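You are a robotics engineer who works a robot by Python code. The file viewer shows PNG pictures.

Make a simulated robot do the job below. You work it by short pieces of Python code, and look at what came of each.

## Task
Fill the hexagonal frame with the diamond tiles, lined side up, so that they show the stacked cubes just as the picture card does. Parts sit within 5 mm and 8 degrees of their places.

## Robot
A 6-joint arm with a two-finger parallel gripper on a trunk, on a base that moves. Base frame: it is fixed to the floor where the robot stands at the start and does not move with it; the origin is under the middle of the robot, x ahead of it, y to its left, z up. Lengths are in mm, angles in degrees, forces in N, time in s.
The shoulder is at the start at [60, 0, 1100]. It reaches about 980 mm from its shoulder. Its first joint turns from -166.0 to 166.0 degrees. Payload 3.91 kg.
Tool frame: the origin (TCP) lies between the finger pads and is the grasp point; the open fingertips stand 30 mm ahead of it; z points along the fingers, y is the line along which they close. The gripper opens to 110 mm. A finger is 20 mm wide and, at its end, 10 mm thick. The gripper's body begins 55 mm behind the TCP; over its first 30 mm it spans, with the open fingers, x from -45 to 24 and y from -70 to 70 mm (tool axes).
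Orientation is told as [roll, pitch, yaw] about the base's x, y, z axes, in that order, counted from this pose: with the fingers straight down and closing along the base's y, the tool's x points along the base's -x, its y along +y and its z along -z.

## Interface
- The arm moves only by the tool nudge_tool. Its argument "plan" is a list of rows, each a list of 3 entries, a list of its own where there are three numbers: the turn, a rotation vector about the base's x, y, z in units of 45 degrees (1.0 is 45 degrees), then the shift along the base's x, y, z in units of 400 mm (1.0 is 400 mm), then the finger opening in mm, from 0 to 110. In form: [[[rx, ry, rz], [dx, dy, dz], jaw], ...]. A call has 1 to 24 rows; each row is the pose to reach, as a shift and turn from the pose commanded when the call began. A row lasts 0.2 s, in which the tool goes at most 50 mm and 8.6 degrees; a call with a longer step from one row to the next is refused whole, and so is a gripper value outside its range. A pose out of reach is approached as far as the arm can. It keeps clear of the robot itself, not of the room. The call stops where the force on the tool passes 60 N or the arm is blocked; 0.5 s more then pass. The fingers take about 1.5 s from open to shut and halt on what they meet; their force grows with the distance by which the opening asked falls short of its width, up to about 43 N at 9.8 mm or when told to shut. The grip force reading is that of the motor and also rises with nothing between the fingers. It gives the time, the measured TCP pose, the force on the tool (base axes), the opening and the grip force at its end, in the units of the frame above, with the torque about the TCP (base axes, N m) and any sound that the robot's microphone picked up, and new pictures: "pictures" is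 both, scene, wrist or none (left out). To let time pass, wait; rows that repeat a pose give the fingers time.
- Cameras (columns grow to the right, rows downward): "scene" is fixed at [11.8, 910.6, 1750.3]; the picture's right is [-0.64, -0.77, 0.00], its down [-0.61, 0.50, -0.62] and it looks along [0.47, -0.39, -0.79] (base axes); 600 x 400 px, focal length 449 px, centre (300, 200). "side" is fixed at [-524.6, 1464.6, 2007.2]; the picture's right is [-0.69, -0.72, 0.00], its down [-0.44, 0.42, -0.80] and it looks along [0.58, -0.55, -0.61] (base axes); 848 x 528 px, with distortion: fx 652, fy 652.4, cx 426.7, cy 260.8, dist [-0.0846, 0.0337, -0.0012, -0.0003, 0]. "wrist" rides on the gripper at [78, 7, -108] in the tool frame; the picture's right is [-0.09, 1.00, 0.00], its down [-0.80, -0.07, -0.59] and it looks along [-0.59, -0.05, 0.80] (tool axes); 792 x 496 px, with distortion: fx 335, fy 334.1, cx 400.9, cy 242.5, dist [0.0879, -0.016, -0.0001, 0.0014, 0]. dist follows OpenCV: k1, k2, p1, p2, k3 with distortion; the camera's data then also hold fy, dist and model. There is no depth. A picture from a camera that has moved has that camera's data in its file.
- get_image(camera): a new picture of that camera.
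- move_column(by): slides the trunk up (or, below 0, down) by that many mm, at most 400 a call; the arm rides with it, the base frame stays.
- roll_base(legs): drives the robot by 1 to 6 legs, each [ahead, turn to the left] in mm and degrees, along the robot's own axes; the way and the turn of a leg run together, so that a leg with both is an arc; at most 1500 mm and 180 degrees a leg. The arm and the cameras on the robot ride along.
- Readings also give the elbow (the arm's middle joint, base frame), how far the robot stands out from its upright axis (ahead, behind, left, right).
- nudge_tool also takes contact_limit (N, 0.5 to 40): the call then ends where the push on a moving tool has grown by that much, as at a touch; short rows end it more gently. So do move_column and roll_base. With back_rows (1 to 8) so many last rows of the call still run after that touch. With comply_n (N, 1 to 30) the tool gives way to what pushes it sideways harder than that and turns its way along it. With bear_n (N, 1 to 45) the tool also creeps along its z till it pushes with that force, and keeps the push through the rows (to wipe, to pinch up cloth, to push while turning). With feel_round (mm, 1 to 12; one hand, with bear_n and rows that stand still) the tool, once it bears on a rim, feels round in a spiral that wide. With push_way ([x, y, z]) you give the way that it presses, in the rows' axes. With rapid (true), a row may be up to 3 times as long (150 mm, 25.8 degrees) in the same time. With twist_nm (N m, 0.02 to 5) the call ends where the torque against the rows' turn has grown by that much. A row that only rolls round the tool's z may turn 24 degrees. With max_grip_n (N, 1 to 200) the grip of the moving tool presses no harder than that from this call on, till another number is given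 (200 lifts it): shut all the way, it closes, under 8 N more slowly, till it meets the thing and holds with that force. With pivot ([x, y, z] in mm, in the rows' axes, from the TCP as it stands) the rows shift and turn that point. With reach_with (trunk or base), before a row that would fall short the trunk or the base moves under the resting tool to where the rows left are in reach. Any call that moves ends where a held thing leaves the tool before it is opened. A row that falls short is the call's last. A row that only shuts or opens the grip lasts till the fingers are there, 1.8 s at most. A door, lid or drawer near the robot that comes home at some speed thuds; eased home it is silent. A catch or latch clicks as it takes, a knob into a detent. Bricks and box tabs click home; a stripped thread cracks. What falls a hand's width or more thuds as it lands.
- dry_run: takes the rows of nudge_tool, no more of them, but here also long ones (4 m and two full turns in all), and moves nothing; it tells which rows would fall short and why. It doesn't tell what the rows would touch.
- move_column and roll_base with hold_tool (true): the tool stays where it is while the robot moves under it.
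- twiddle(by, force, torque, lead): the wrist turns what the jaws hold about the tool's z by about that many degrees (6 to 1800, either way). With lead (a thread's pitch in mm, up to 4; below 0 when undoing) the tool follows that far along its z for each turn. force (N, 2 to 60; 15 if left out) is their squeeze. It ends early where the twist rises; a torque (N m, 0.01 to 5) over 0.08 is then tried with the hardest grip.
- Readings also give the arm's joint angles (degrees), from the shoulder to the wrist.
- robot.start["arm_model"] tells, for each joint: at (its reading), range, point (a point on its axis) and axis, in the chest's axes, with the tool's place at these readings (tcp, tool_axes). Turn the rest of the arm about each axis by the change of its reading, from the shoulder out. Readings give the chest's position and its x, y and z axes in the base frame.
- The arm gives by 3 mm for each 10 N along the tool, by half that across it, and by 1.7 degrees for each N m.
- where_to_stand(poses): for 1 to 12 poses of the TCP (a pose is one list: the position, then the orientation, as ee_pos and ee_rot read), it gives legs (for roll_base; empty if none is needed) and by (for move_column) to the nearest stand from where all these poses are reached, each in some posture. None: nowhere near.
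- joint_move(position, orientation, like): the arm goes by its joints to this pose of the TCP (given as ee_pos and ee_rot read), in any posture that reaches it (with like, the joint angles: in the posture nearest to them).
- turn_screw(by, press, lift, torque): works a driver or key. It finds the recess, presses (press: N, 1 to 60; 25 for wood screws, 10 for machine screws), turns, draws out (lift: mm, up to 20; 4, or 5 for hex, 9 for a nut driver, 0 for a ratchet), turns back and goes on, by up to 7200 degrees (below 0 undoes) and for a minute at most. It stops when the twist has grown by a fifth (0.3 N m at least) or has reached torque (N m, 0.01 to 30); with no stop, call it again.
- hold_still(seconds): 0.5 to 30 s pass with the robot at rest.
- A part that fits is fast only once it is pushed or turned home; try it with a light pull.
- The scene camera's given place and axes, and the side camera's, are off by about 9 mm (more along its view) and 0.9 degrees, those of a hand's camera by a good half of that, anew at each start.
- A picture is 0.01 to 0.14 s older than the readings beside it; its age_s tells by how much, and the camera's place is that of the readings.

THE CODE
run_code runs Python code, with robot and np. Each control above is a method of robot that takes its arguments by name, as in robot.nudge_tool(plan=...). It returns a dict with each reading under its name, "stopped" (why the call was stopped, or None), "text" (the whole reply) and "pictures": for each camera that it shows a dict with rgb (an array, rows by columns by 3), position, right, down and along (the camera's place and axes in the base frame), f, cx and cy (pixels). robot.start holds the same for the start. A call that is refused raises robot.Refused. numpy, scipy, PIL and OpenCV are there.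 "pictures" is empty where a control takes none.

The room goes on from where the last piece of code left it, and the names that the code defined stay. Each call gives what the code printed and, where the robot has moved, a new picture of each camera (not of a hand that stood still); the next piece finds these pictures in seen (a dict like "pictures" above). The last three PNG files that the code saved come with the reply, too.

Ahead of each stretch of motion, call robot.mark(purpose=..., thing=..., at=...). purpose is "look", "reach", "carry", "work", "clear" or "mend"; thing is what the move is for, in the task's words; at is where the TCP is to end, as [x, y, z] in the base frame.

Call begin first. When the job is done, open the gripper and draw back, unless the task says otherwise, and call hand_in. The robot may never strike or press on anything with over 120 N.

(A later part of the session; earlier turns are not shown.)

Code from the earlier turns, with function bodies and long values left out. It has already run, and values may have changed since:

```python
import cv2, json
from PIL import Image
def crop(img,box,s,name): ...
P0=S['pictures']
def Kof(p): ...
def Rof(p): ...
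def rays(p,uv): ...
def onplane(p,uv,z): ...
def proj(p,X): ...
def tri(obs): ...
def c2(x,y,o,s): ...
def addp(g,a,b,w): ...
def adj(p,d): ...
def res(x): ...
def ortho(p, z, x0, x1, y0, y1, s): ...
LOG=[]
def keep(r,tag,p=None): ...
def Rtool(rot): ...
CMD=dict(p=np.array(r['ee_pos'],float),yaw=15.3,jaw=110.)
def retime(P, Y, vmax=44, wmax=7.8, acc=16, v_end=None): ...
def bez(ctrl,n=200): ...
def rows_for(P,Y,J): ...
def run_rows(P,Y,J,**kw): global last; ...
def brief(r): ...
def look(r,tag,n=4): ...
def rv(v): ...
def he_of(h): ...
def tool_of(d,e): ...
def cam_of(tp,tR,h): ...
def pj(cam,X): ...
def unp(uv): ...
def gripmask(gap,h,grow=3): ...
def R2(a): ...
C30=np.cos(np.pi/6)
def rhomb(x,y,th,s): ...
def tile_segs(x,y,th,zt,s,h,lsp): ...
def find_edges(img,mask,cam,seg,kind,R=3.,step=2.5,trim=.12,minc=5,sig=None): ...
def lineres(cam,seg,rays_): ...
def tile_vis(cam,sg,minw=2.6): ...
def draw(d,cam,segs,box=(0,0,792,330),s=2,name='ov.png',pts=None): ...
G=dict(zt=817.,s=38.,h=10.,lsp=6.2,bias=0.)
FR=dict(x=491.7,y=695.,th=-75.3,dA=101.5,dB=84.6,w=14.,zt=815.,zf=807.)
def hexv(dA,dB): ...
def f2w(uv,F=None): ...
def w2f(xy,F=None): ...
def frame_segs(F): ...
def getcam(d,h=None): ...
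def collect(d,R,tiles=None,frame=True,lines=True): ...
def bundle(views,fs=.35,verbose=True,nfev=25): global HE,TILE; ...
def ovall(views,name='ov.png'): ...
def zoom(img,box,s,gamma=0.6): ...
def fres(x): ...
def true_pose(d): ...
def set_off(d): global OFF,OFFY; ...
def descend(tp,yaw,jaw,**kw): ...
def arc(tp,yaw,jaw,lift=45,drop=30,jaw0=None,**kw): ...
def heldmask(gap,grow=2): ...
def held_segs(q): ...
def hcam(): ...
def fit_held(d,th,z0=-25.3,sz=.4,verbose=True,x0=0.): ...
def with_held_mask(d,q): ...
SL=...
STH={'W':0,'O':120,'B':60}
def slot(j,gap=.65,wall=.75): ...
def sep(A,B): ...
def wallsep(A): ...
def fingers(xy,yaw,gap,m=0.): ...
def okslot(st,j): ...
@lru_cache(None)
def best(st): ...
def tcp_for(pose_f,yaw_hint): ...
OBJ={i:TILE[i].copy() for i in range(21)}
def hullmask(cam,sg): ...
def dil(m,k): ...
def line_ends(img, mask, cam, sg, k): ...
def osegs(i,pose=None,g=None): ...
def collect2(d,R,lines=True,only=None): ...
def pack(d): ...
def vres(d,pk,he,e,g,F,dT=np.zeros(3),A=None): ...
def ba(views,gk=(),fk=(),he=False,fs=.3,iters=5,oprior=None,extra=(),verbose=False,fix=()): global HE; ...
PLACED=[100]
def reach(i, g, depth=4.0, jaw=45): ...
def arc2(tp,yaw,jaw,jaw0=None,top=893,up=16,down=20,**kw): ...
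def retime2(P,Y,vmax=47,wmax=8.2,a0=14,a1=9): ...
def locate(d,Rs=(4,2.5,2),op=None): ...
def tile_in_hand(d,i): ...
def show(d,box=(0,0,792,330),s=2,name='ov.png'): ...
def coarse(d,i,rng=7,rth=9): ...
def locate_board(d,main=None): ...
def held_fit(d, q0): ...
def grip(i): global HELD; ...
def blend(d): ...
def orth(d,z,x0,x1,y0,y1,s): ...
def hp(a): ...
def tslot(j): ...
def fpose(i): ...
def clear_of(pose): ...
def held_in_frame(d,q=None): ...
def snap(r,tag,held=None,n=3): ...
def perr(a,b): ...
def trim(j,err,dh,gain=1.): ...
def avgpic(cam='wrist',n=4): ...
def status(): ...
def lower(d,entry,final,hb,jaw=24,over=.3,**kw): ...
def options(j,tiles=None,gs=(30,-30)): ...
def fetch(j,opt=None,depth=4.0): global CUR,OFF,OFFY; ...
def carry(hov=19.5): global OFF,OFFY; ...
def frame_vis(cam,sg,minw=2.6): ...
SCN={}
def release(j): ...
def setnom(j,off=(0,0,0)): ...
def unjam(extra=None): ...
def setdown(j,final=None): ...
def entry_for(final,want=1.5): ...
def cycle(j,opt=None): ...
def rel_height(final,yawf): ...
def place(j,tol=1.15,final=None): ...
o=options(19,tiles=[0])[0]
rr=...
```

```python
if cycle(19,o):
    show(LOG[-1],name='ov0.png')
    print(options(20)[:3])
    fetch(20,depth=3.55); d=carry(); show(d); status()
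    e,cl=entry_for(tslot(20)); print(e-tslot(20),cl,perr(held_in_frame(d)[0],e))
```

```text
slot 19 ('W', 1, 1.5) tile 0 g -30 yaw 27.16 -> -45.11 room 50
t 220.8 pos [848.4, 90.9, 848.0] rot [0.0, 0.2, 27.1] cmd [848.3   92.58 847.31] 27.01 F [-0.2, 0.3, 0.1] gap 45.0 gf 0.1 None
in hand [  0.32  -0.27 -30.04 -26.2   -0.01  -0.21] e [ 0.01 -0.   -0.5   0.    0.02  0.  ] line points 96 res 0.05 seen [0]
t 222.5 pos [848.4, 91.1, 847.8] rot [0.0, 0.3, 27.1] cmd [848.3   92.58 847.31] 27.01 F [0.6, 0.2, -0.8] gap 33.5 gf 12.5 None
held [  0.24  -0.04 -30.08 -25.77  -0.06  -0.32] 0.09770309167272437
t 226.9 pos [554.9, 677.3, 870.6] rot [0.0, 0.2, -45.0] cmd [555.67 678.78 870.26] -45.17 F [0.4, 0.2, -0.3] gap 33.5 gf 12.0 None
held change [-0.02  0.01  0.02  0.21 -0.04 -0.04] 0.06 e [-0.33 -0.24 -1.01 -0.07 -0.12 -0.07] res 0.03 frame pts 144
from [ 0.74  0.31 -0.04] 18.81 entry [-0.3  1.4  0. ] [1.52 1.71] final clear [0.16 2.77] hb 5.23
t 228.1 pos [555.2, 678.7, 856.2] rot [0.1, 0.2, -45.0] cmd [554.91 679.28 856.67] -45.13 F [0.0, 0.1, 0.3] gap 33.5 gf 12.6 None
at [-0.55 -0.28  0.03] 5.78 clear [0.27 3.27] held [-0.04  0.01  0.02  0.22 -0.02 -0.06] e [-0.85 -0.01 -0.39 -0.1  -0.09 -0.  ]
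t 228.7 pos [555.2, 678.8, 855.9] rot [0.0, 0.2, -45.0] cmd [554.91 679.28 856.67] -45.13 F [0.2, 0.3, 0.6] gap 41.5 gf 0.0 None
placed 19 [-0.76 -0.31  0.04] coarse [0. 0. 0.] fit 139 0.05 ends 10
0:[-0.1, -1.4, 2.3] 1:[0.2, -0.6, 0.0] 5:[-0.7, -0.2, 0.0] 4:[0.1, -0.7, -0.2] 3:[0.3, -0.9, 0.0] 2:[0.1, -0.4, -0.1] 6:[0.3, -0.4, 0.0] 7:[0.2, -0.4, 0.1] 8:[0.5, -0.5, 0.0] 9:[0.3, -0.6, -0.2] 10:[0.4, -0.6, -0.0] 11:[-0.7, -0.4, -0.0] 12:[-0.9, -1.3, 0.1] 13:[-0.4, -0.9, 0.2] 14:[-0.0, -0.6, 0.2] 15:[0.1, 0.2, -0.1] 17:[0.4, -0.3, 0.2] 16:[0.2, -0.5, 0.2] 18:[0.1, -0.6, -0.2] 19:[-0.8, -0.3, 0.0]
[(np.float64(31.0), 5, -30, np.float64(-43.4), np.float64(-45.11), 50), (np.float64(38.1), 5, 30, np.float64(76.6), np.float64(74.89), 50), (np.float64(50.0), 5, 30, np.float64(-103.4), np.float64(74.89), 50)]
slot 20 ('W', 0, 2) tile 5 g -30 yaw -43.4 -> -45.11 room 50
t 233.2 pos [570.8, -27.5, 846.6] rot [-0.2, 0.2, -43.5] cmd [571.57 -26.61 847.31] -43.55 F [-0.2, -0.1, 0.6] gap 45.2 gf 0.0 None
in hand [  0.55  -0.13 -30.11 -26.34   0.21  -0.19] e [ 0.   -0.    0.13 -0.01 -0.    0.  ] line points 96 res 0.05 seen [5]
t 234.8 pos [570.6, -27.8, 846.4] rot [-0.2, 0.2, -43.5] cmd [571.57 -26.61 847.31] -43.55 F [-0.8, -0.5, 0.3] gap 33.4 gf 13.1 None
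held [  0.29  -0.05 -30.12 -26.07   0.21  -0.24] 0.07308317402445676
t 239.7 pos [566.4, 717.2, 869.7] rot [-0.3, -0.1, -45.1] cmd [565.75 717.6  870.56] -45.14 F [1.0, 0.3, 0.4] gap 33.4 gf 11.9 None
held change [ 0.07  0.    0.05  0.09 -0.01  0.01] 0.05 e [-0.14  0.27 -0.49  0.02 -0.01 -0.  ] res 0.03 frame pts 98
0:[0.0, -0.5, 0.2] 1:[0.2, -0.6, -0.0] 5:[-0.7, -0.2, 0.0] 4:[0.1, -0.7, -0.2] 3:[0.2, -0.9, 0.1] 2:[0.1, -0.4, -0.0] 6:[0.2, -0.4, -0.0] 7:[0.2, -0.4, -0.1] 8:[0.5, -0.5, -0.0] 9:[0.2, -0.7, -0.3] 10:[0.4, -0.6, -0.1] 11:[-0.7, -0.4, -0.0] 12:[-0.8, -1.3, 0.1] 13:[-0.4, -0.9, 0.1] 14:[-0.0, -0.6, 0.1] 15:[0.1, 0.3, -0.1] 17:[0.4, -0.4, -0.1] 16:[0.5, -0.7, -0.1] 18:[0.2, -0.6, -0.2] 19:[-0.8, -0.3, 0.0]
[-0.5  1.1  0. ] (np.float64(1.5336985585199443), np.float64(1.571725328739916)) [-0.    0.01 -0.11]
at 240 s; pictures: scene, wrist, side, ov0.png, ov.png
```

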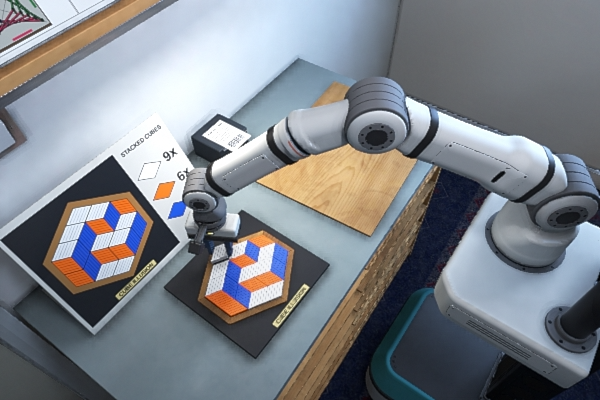

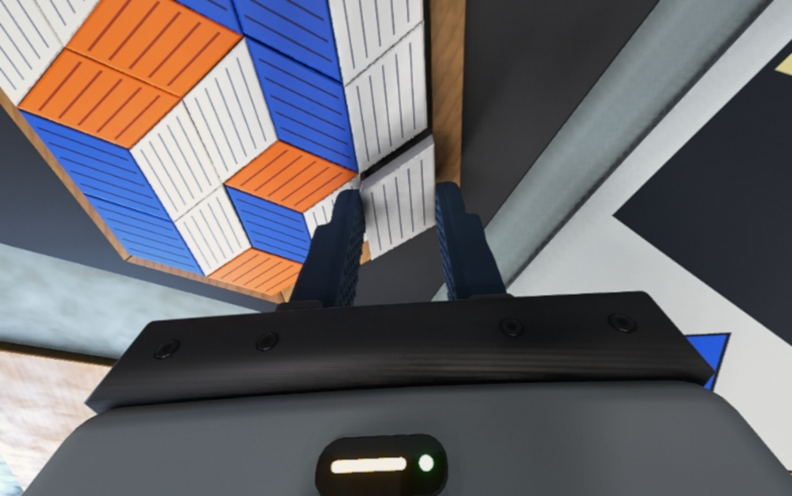

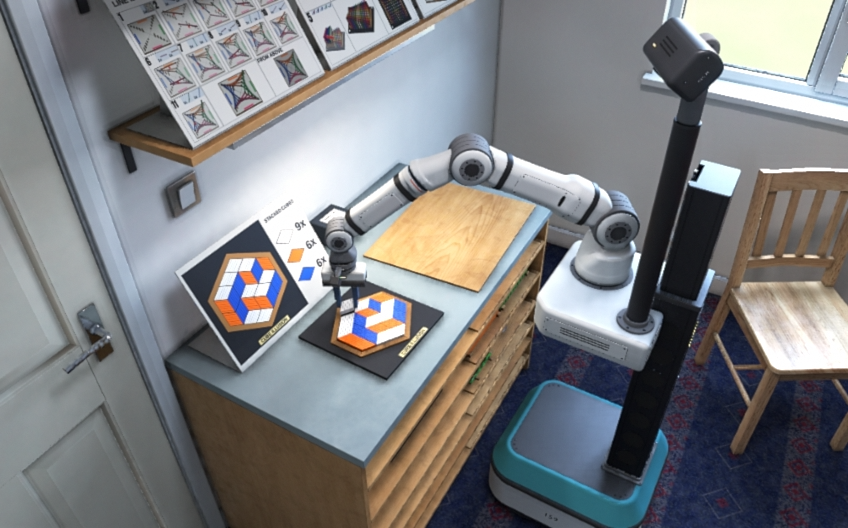

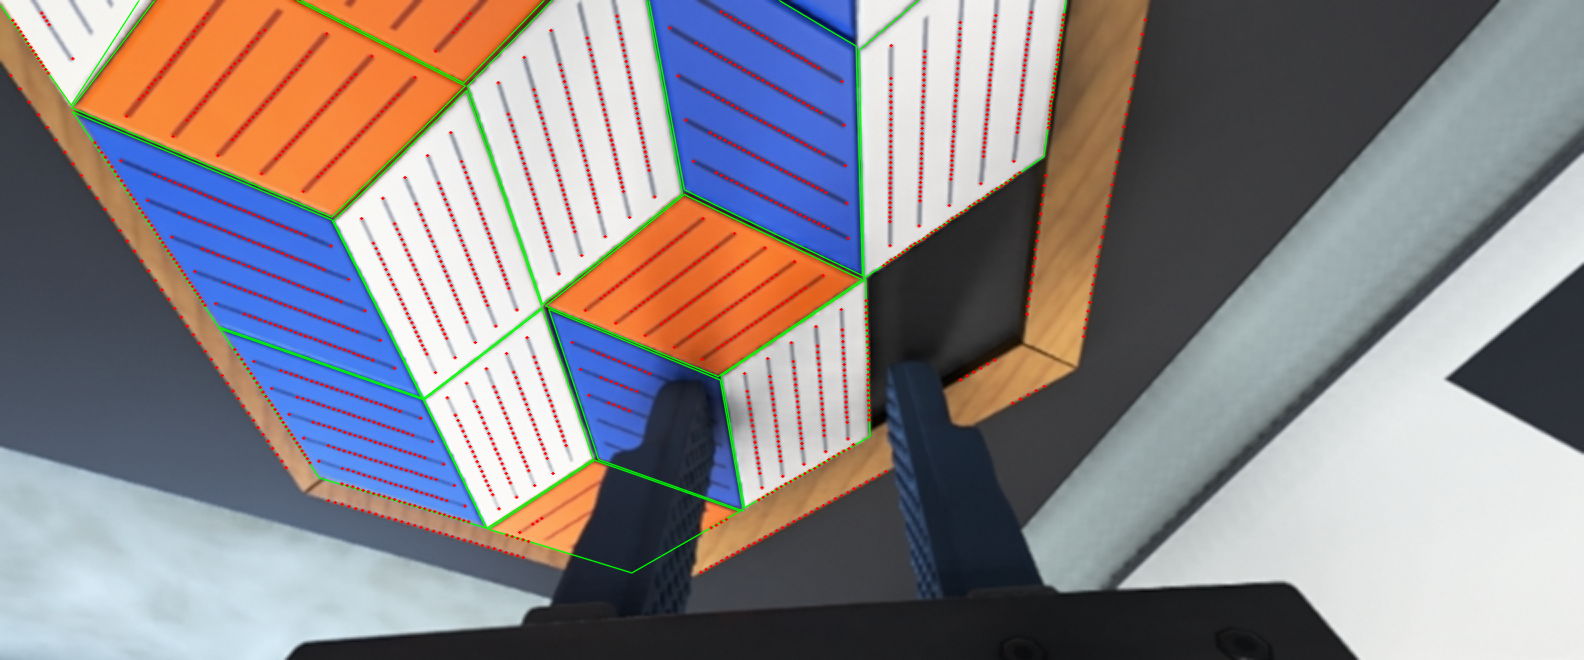

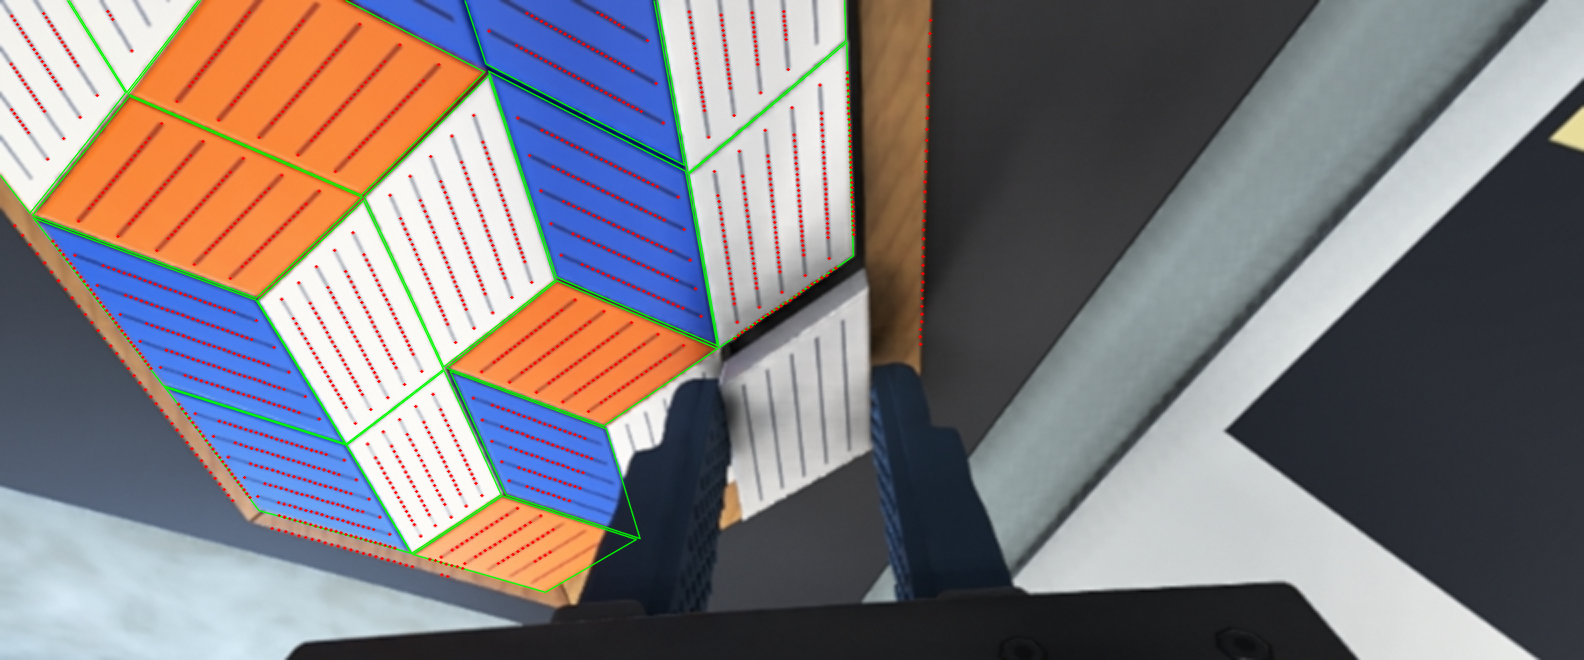

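```python
if place(20,final=tslot(20)+[-.35,.7,0]):
    tgt=np.array([505,475,1020.])
    robot.mark(purpose='clear',thing='hexagonal frame',at=[505,475,1020])
    p0=CMD['p']; up=p0+[0,0,20]
    P=np.vstack([np.linspace(p0,up,20)[:-1],bez([up,up+[0,0,70],tgt+[15,70,-20],tgt],200)])
    s=np.r_[0,np.cumsum(np.linalg.norm(np.diff(P,axis=0),axis=1))]; t=np.clip((s-30)/(s[-1]-30),0,1)
    P,Y=retime2(P,CMD['yaw']+(15-CMD['yaw'])*t)
    r=run_rows(P,Y,[41 if p[2]-p0[2]<25 else 80 for p in P]); brief(r)
    d=snap(r,'final',n=6); d['placed']=list(PLACED); d['onboard']=[]
    cam=getcam(d); s_=4.; U,V_=np.meshgrid(np.arange(-130,130,1/s_),np.arange(130,-130,-1/s_)); W_=f2w(np.c_[U.ravel(),V_.ravel()])
    uv=pj(cam,np.c_[W_,np.full(len(W_),G['zp'])]).astype(np.float32).reshape(*U.shape,2)
    top=cv2.remap(d['pic']['rgb'],uv[...,0],uv[...,1],cv2.INTER_CUBIC)
    card=cv2.resize(np.array(Image.open('cardr.png'))[70:830,70:830],top.shape[:2][::-1])
    Image.fromarray(cv2.resize(np.hstack([card,top]),None,fx=.75,fy=.75,interpolation=cv2.INTER_AREA)).save('cmp.png')
```

```text
from [-0.15  0.41 -0.11] 18.91 entry [-0.1  0.4  0. ] [1.51 1.6 ] final clear [1.11 1.99] hb 4.93
t 240.7 pos [565.7, 716.6, 855.9] rot [-0.3, 0.0, -45.1] cmd [565.28 717.29 856.57] -45.02 F [-0.3, 0.9, -0.3] gap 33.4 gf 12.5 None
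at [ 0.51  0.02 -0.09] 5.53 clear [0.84 2.06] held [ 0.02  0.    0.05  0.1   0.02 -0.  ] e [ 0.19 -0.03 -0.06 -0.06 -0.06 -0.03]
t 241.3 pos [566.1, 716.4, 855.1] rot [-0.3, 0.0, -45.1] cmd [565.28 717.29 856.57] -45.02 F [0.8, -0.2, 1.0] gap 41.4 gf 0.1 None
placed 20 [ 0.96  0.6  -0.3 ] coarse [0.7 0.  0. ] fit 138 0.05 ends 10
0:[0.0, -0.5, 0.2] 1:[0.3, -0.6, 0.1] 5:[-0.7, -0.2, 0.0] 4:[0.1, -0.7, -0.2] 3:[0.3, -0.8, -0.0] 2:[0.2, -0.3, -0.0] 6:[0.3, -0.3, -0.0] 7:[0.2, -0.4, -0.0] 8:[0.6, -0.5, -0.1] 9:[0.3, -0.6, -0.3] 10:[0.4, -0.6, -0.2] 11:[-0.7, -0.4, -0.0] 12:[-0.8, -1.3, -0.0] 13:[-0.3, -0.9, 0.1] 14:[0.0, -0.5, 0.2] 15:[0.2, 0.3, -0.1] 17:[0.5, -0.4, -0.1] 16:[0.9, -0.8, -0.1] 18:[0.2, -0.5, -0.2] 19:[-0.7, -0.4, -0.0] 20:[1.0, 0.6, -0.3]
t 244.3 pos [505.2, 473.6, 1019.6] rot [0.0, 0.1, 15.0] cmd [ 505.  475. 1020.] 15.0 F [0.0, -0.6, -0.3] gap 80.1 gf 0.0 None
at 244 s; pictures: scene, wrist, side, cmp.png
```

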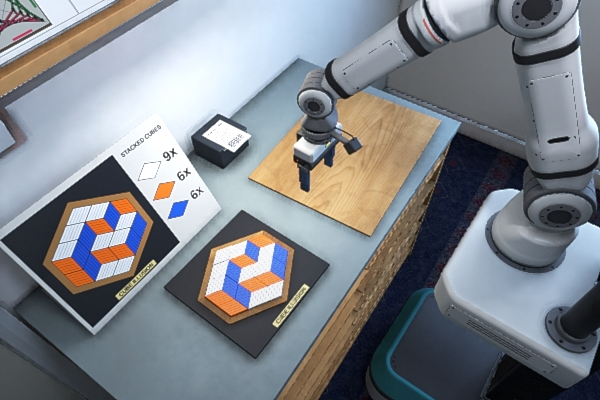

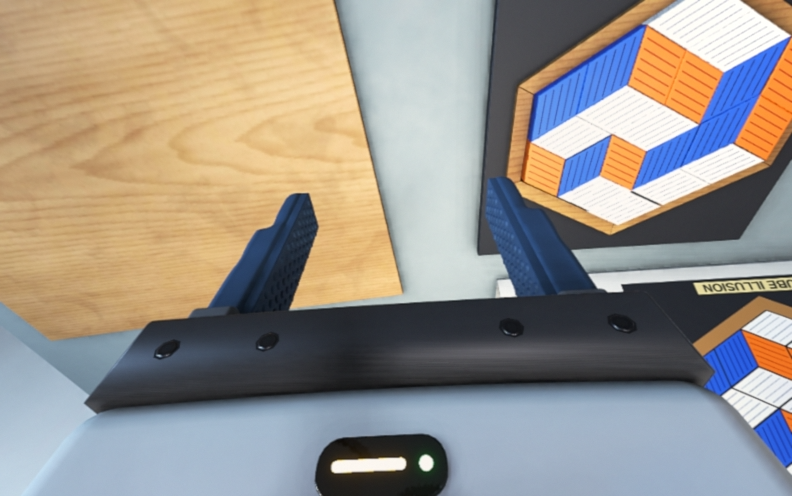

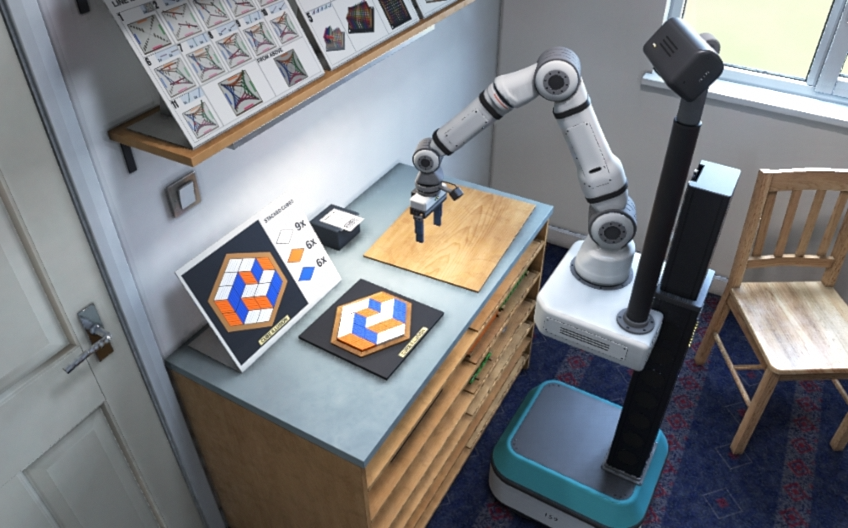

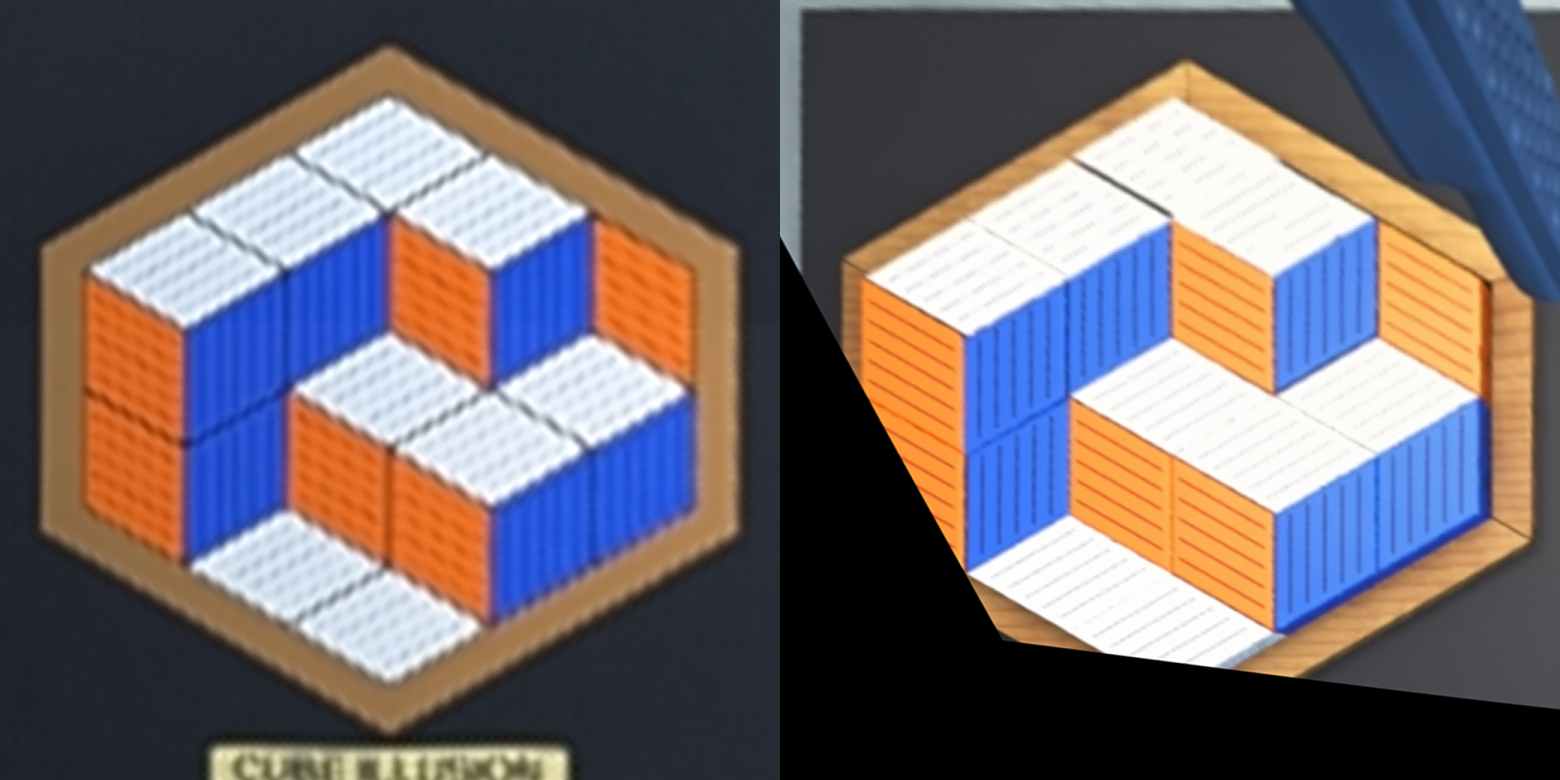

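```python
d=LOG[-1]; locate(d,(3,2.5,2),op=(.6,.6,.6))
pw=FR['dA']/3
E=np.array([perr(fpose(100+j),np.array([SL[j][1]*pw,SL[j][2]*pw/C30,STH[SL[j][0]]])) for j in range(21)])
print('offset mm',np.hypot(E[:,0],E[:,1]).round(1)); print('turn deg',E[:,2].round(1)); print('view correction',d['e'],'res',np.median(np.abs(d['res'])))
a=P0['scene']['rgb']; b=robot.get_image(camera='scene')['pictures']['scene']['rgb']
Image.fromarray(cv2.resize(np.hstack([a[60:370,0:450],b[60:370,0:450]]),None,fx=1.8,fy=1.8,interpolation=cv2.INTER_CUBIC)).save('cmp.png')
```

```text
offset mm [0.6 1.1 0.8 1.6 1.7 1.  1.  1.6 1.2 1.8 1.9 1.9 2.6 2.5 2.2 1.6 2.5 2.7 2.8 2.9 2.1]
turn deg [-0.1 -0.  -0.   0.1 -0.3 -0.  -0.1  0.  -0.1 -0.3 -0.  -0.  -0.1 -0.   0.1 -0.2 -0.1 -0.1 -0.2  0.1 -0.2]
view correction [ 0.01 -0.1  -0.04  0.01 -0.03  0.01] res 0.04920724320705238
at 244 s; pictures: cmp.png
```

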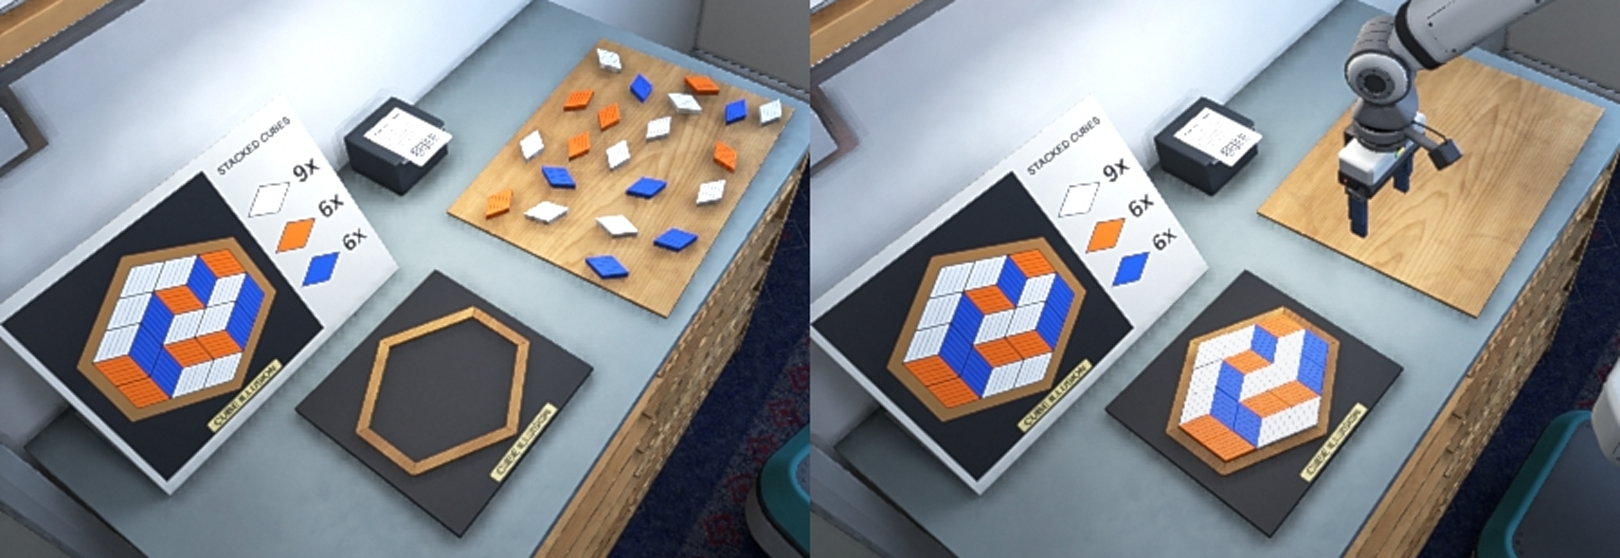

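Request:
hand_in()

```text
Handed in.
```

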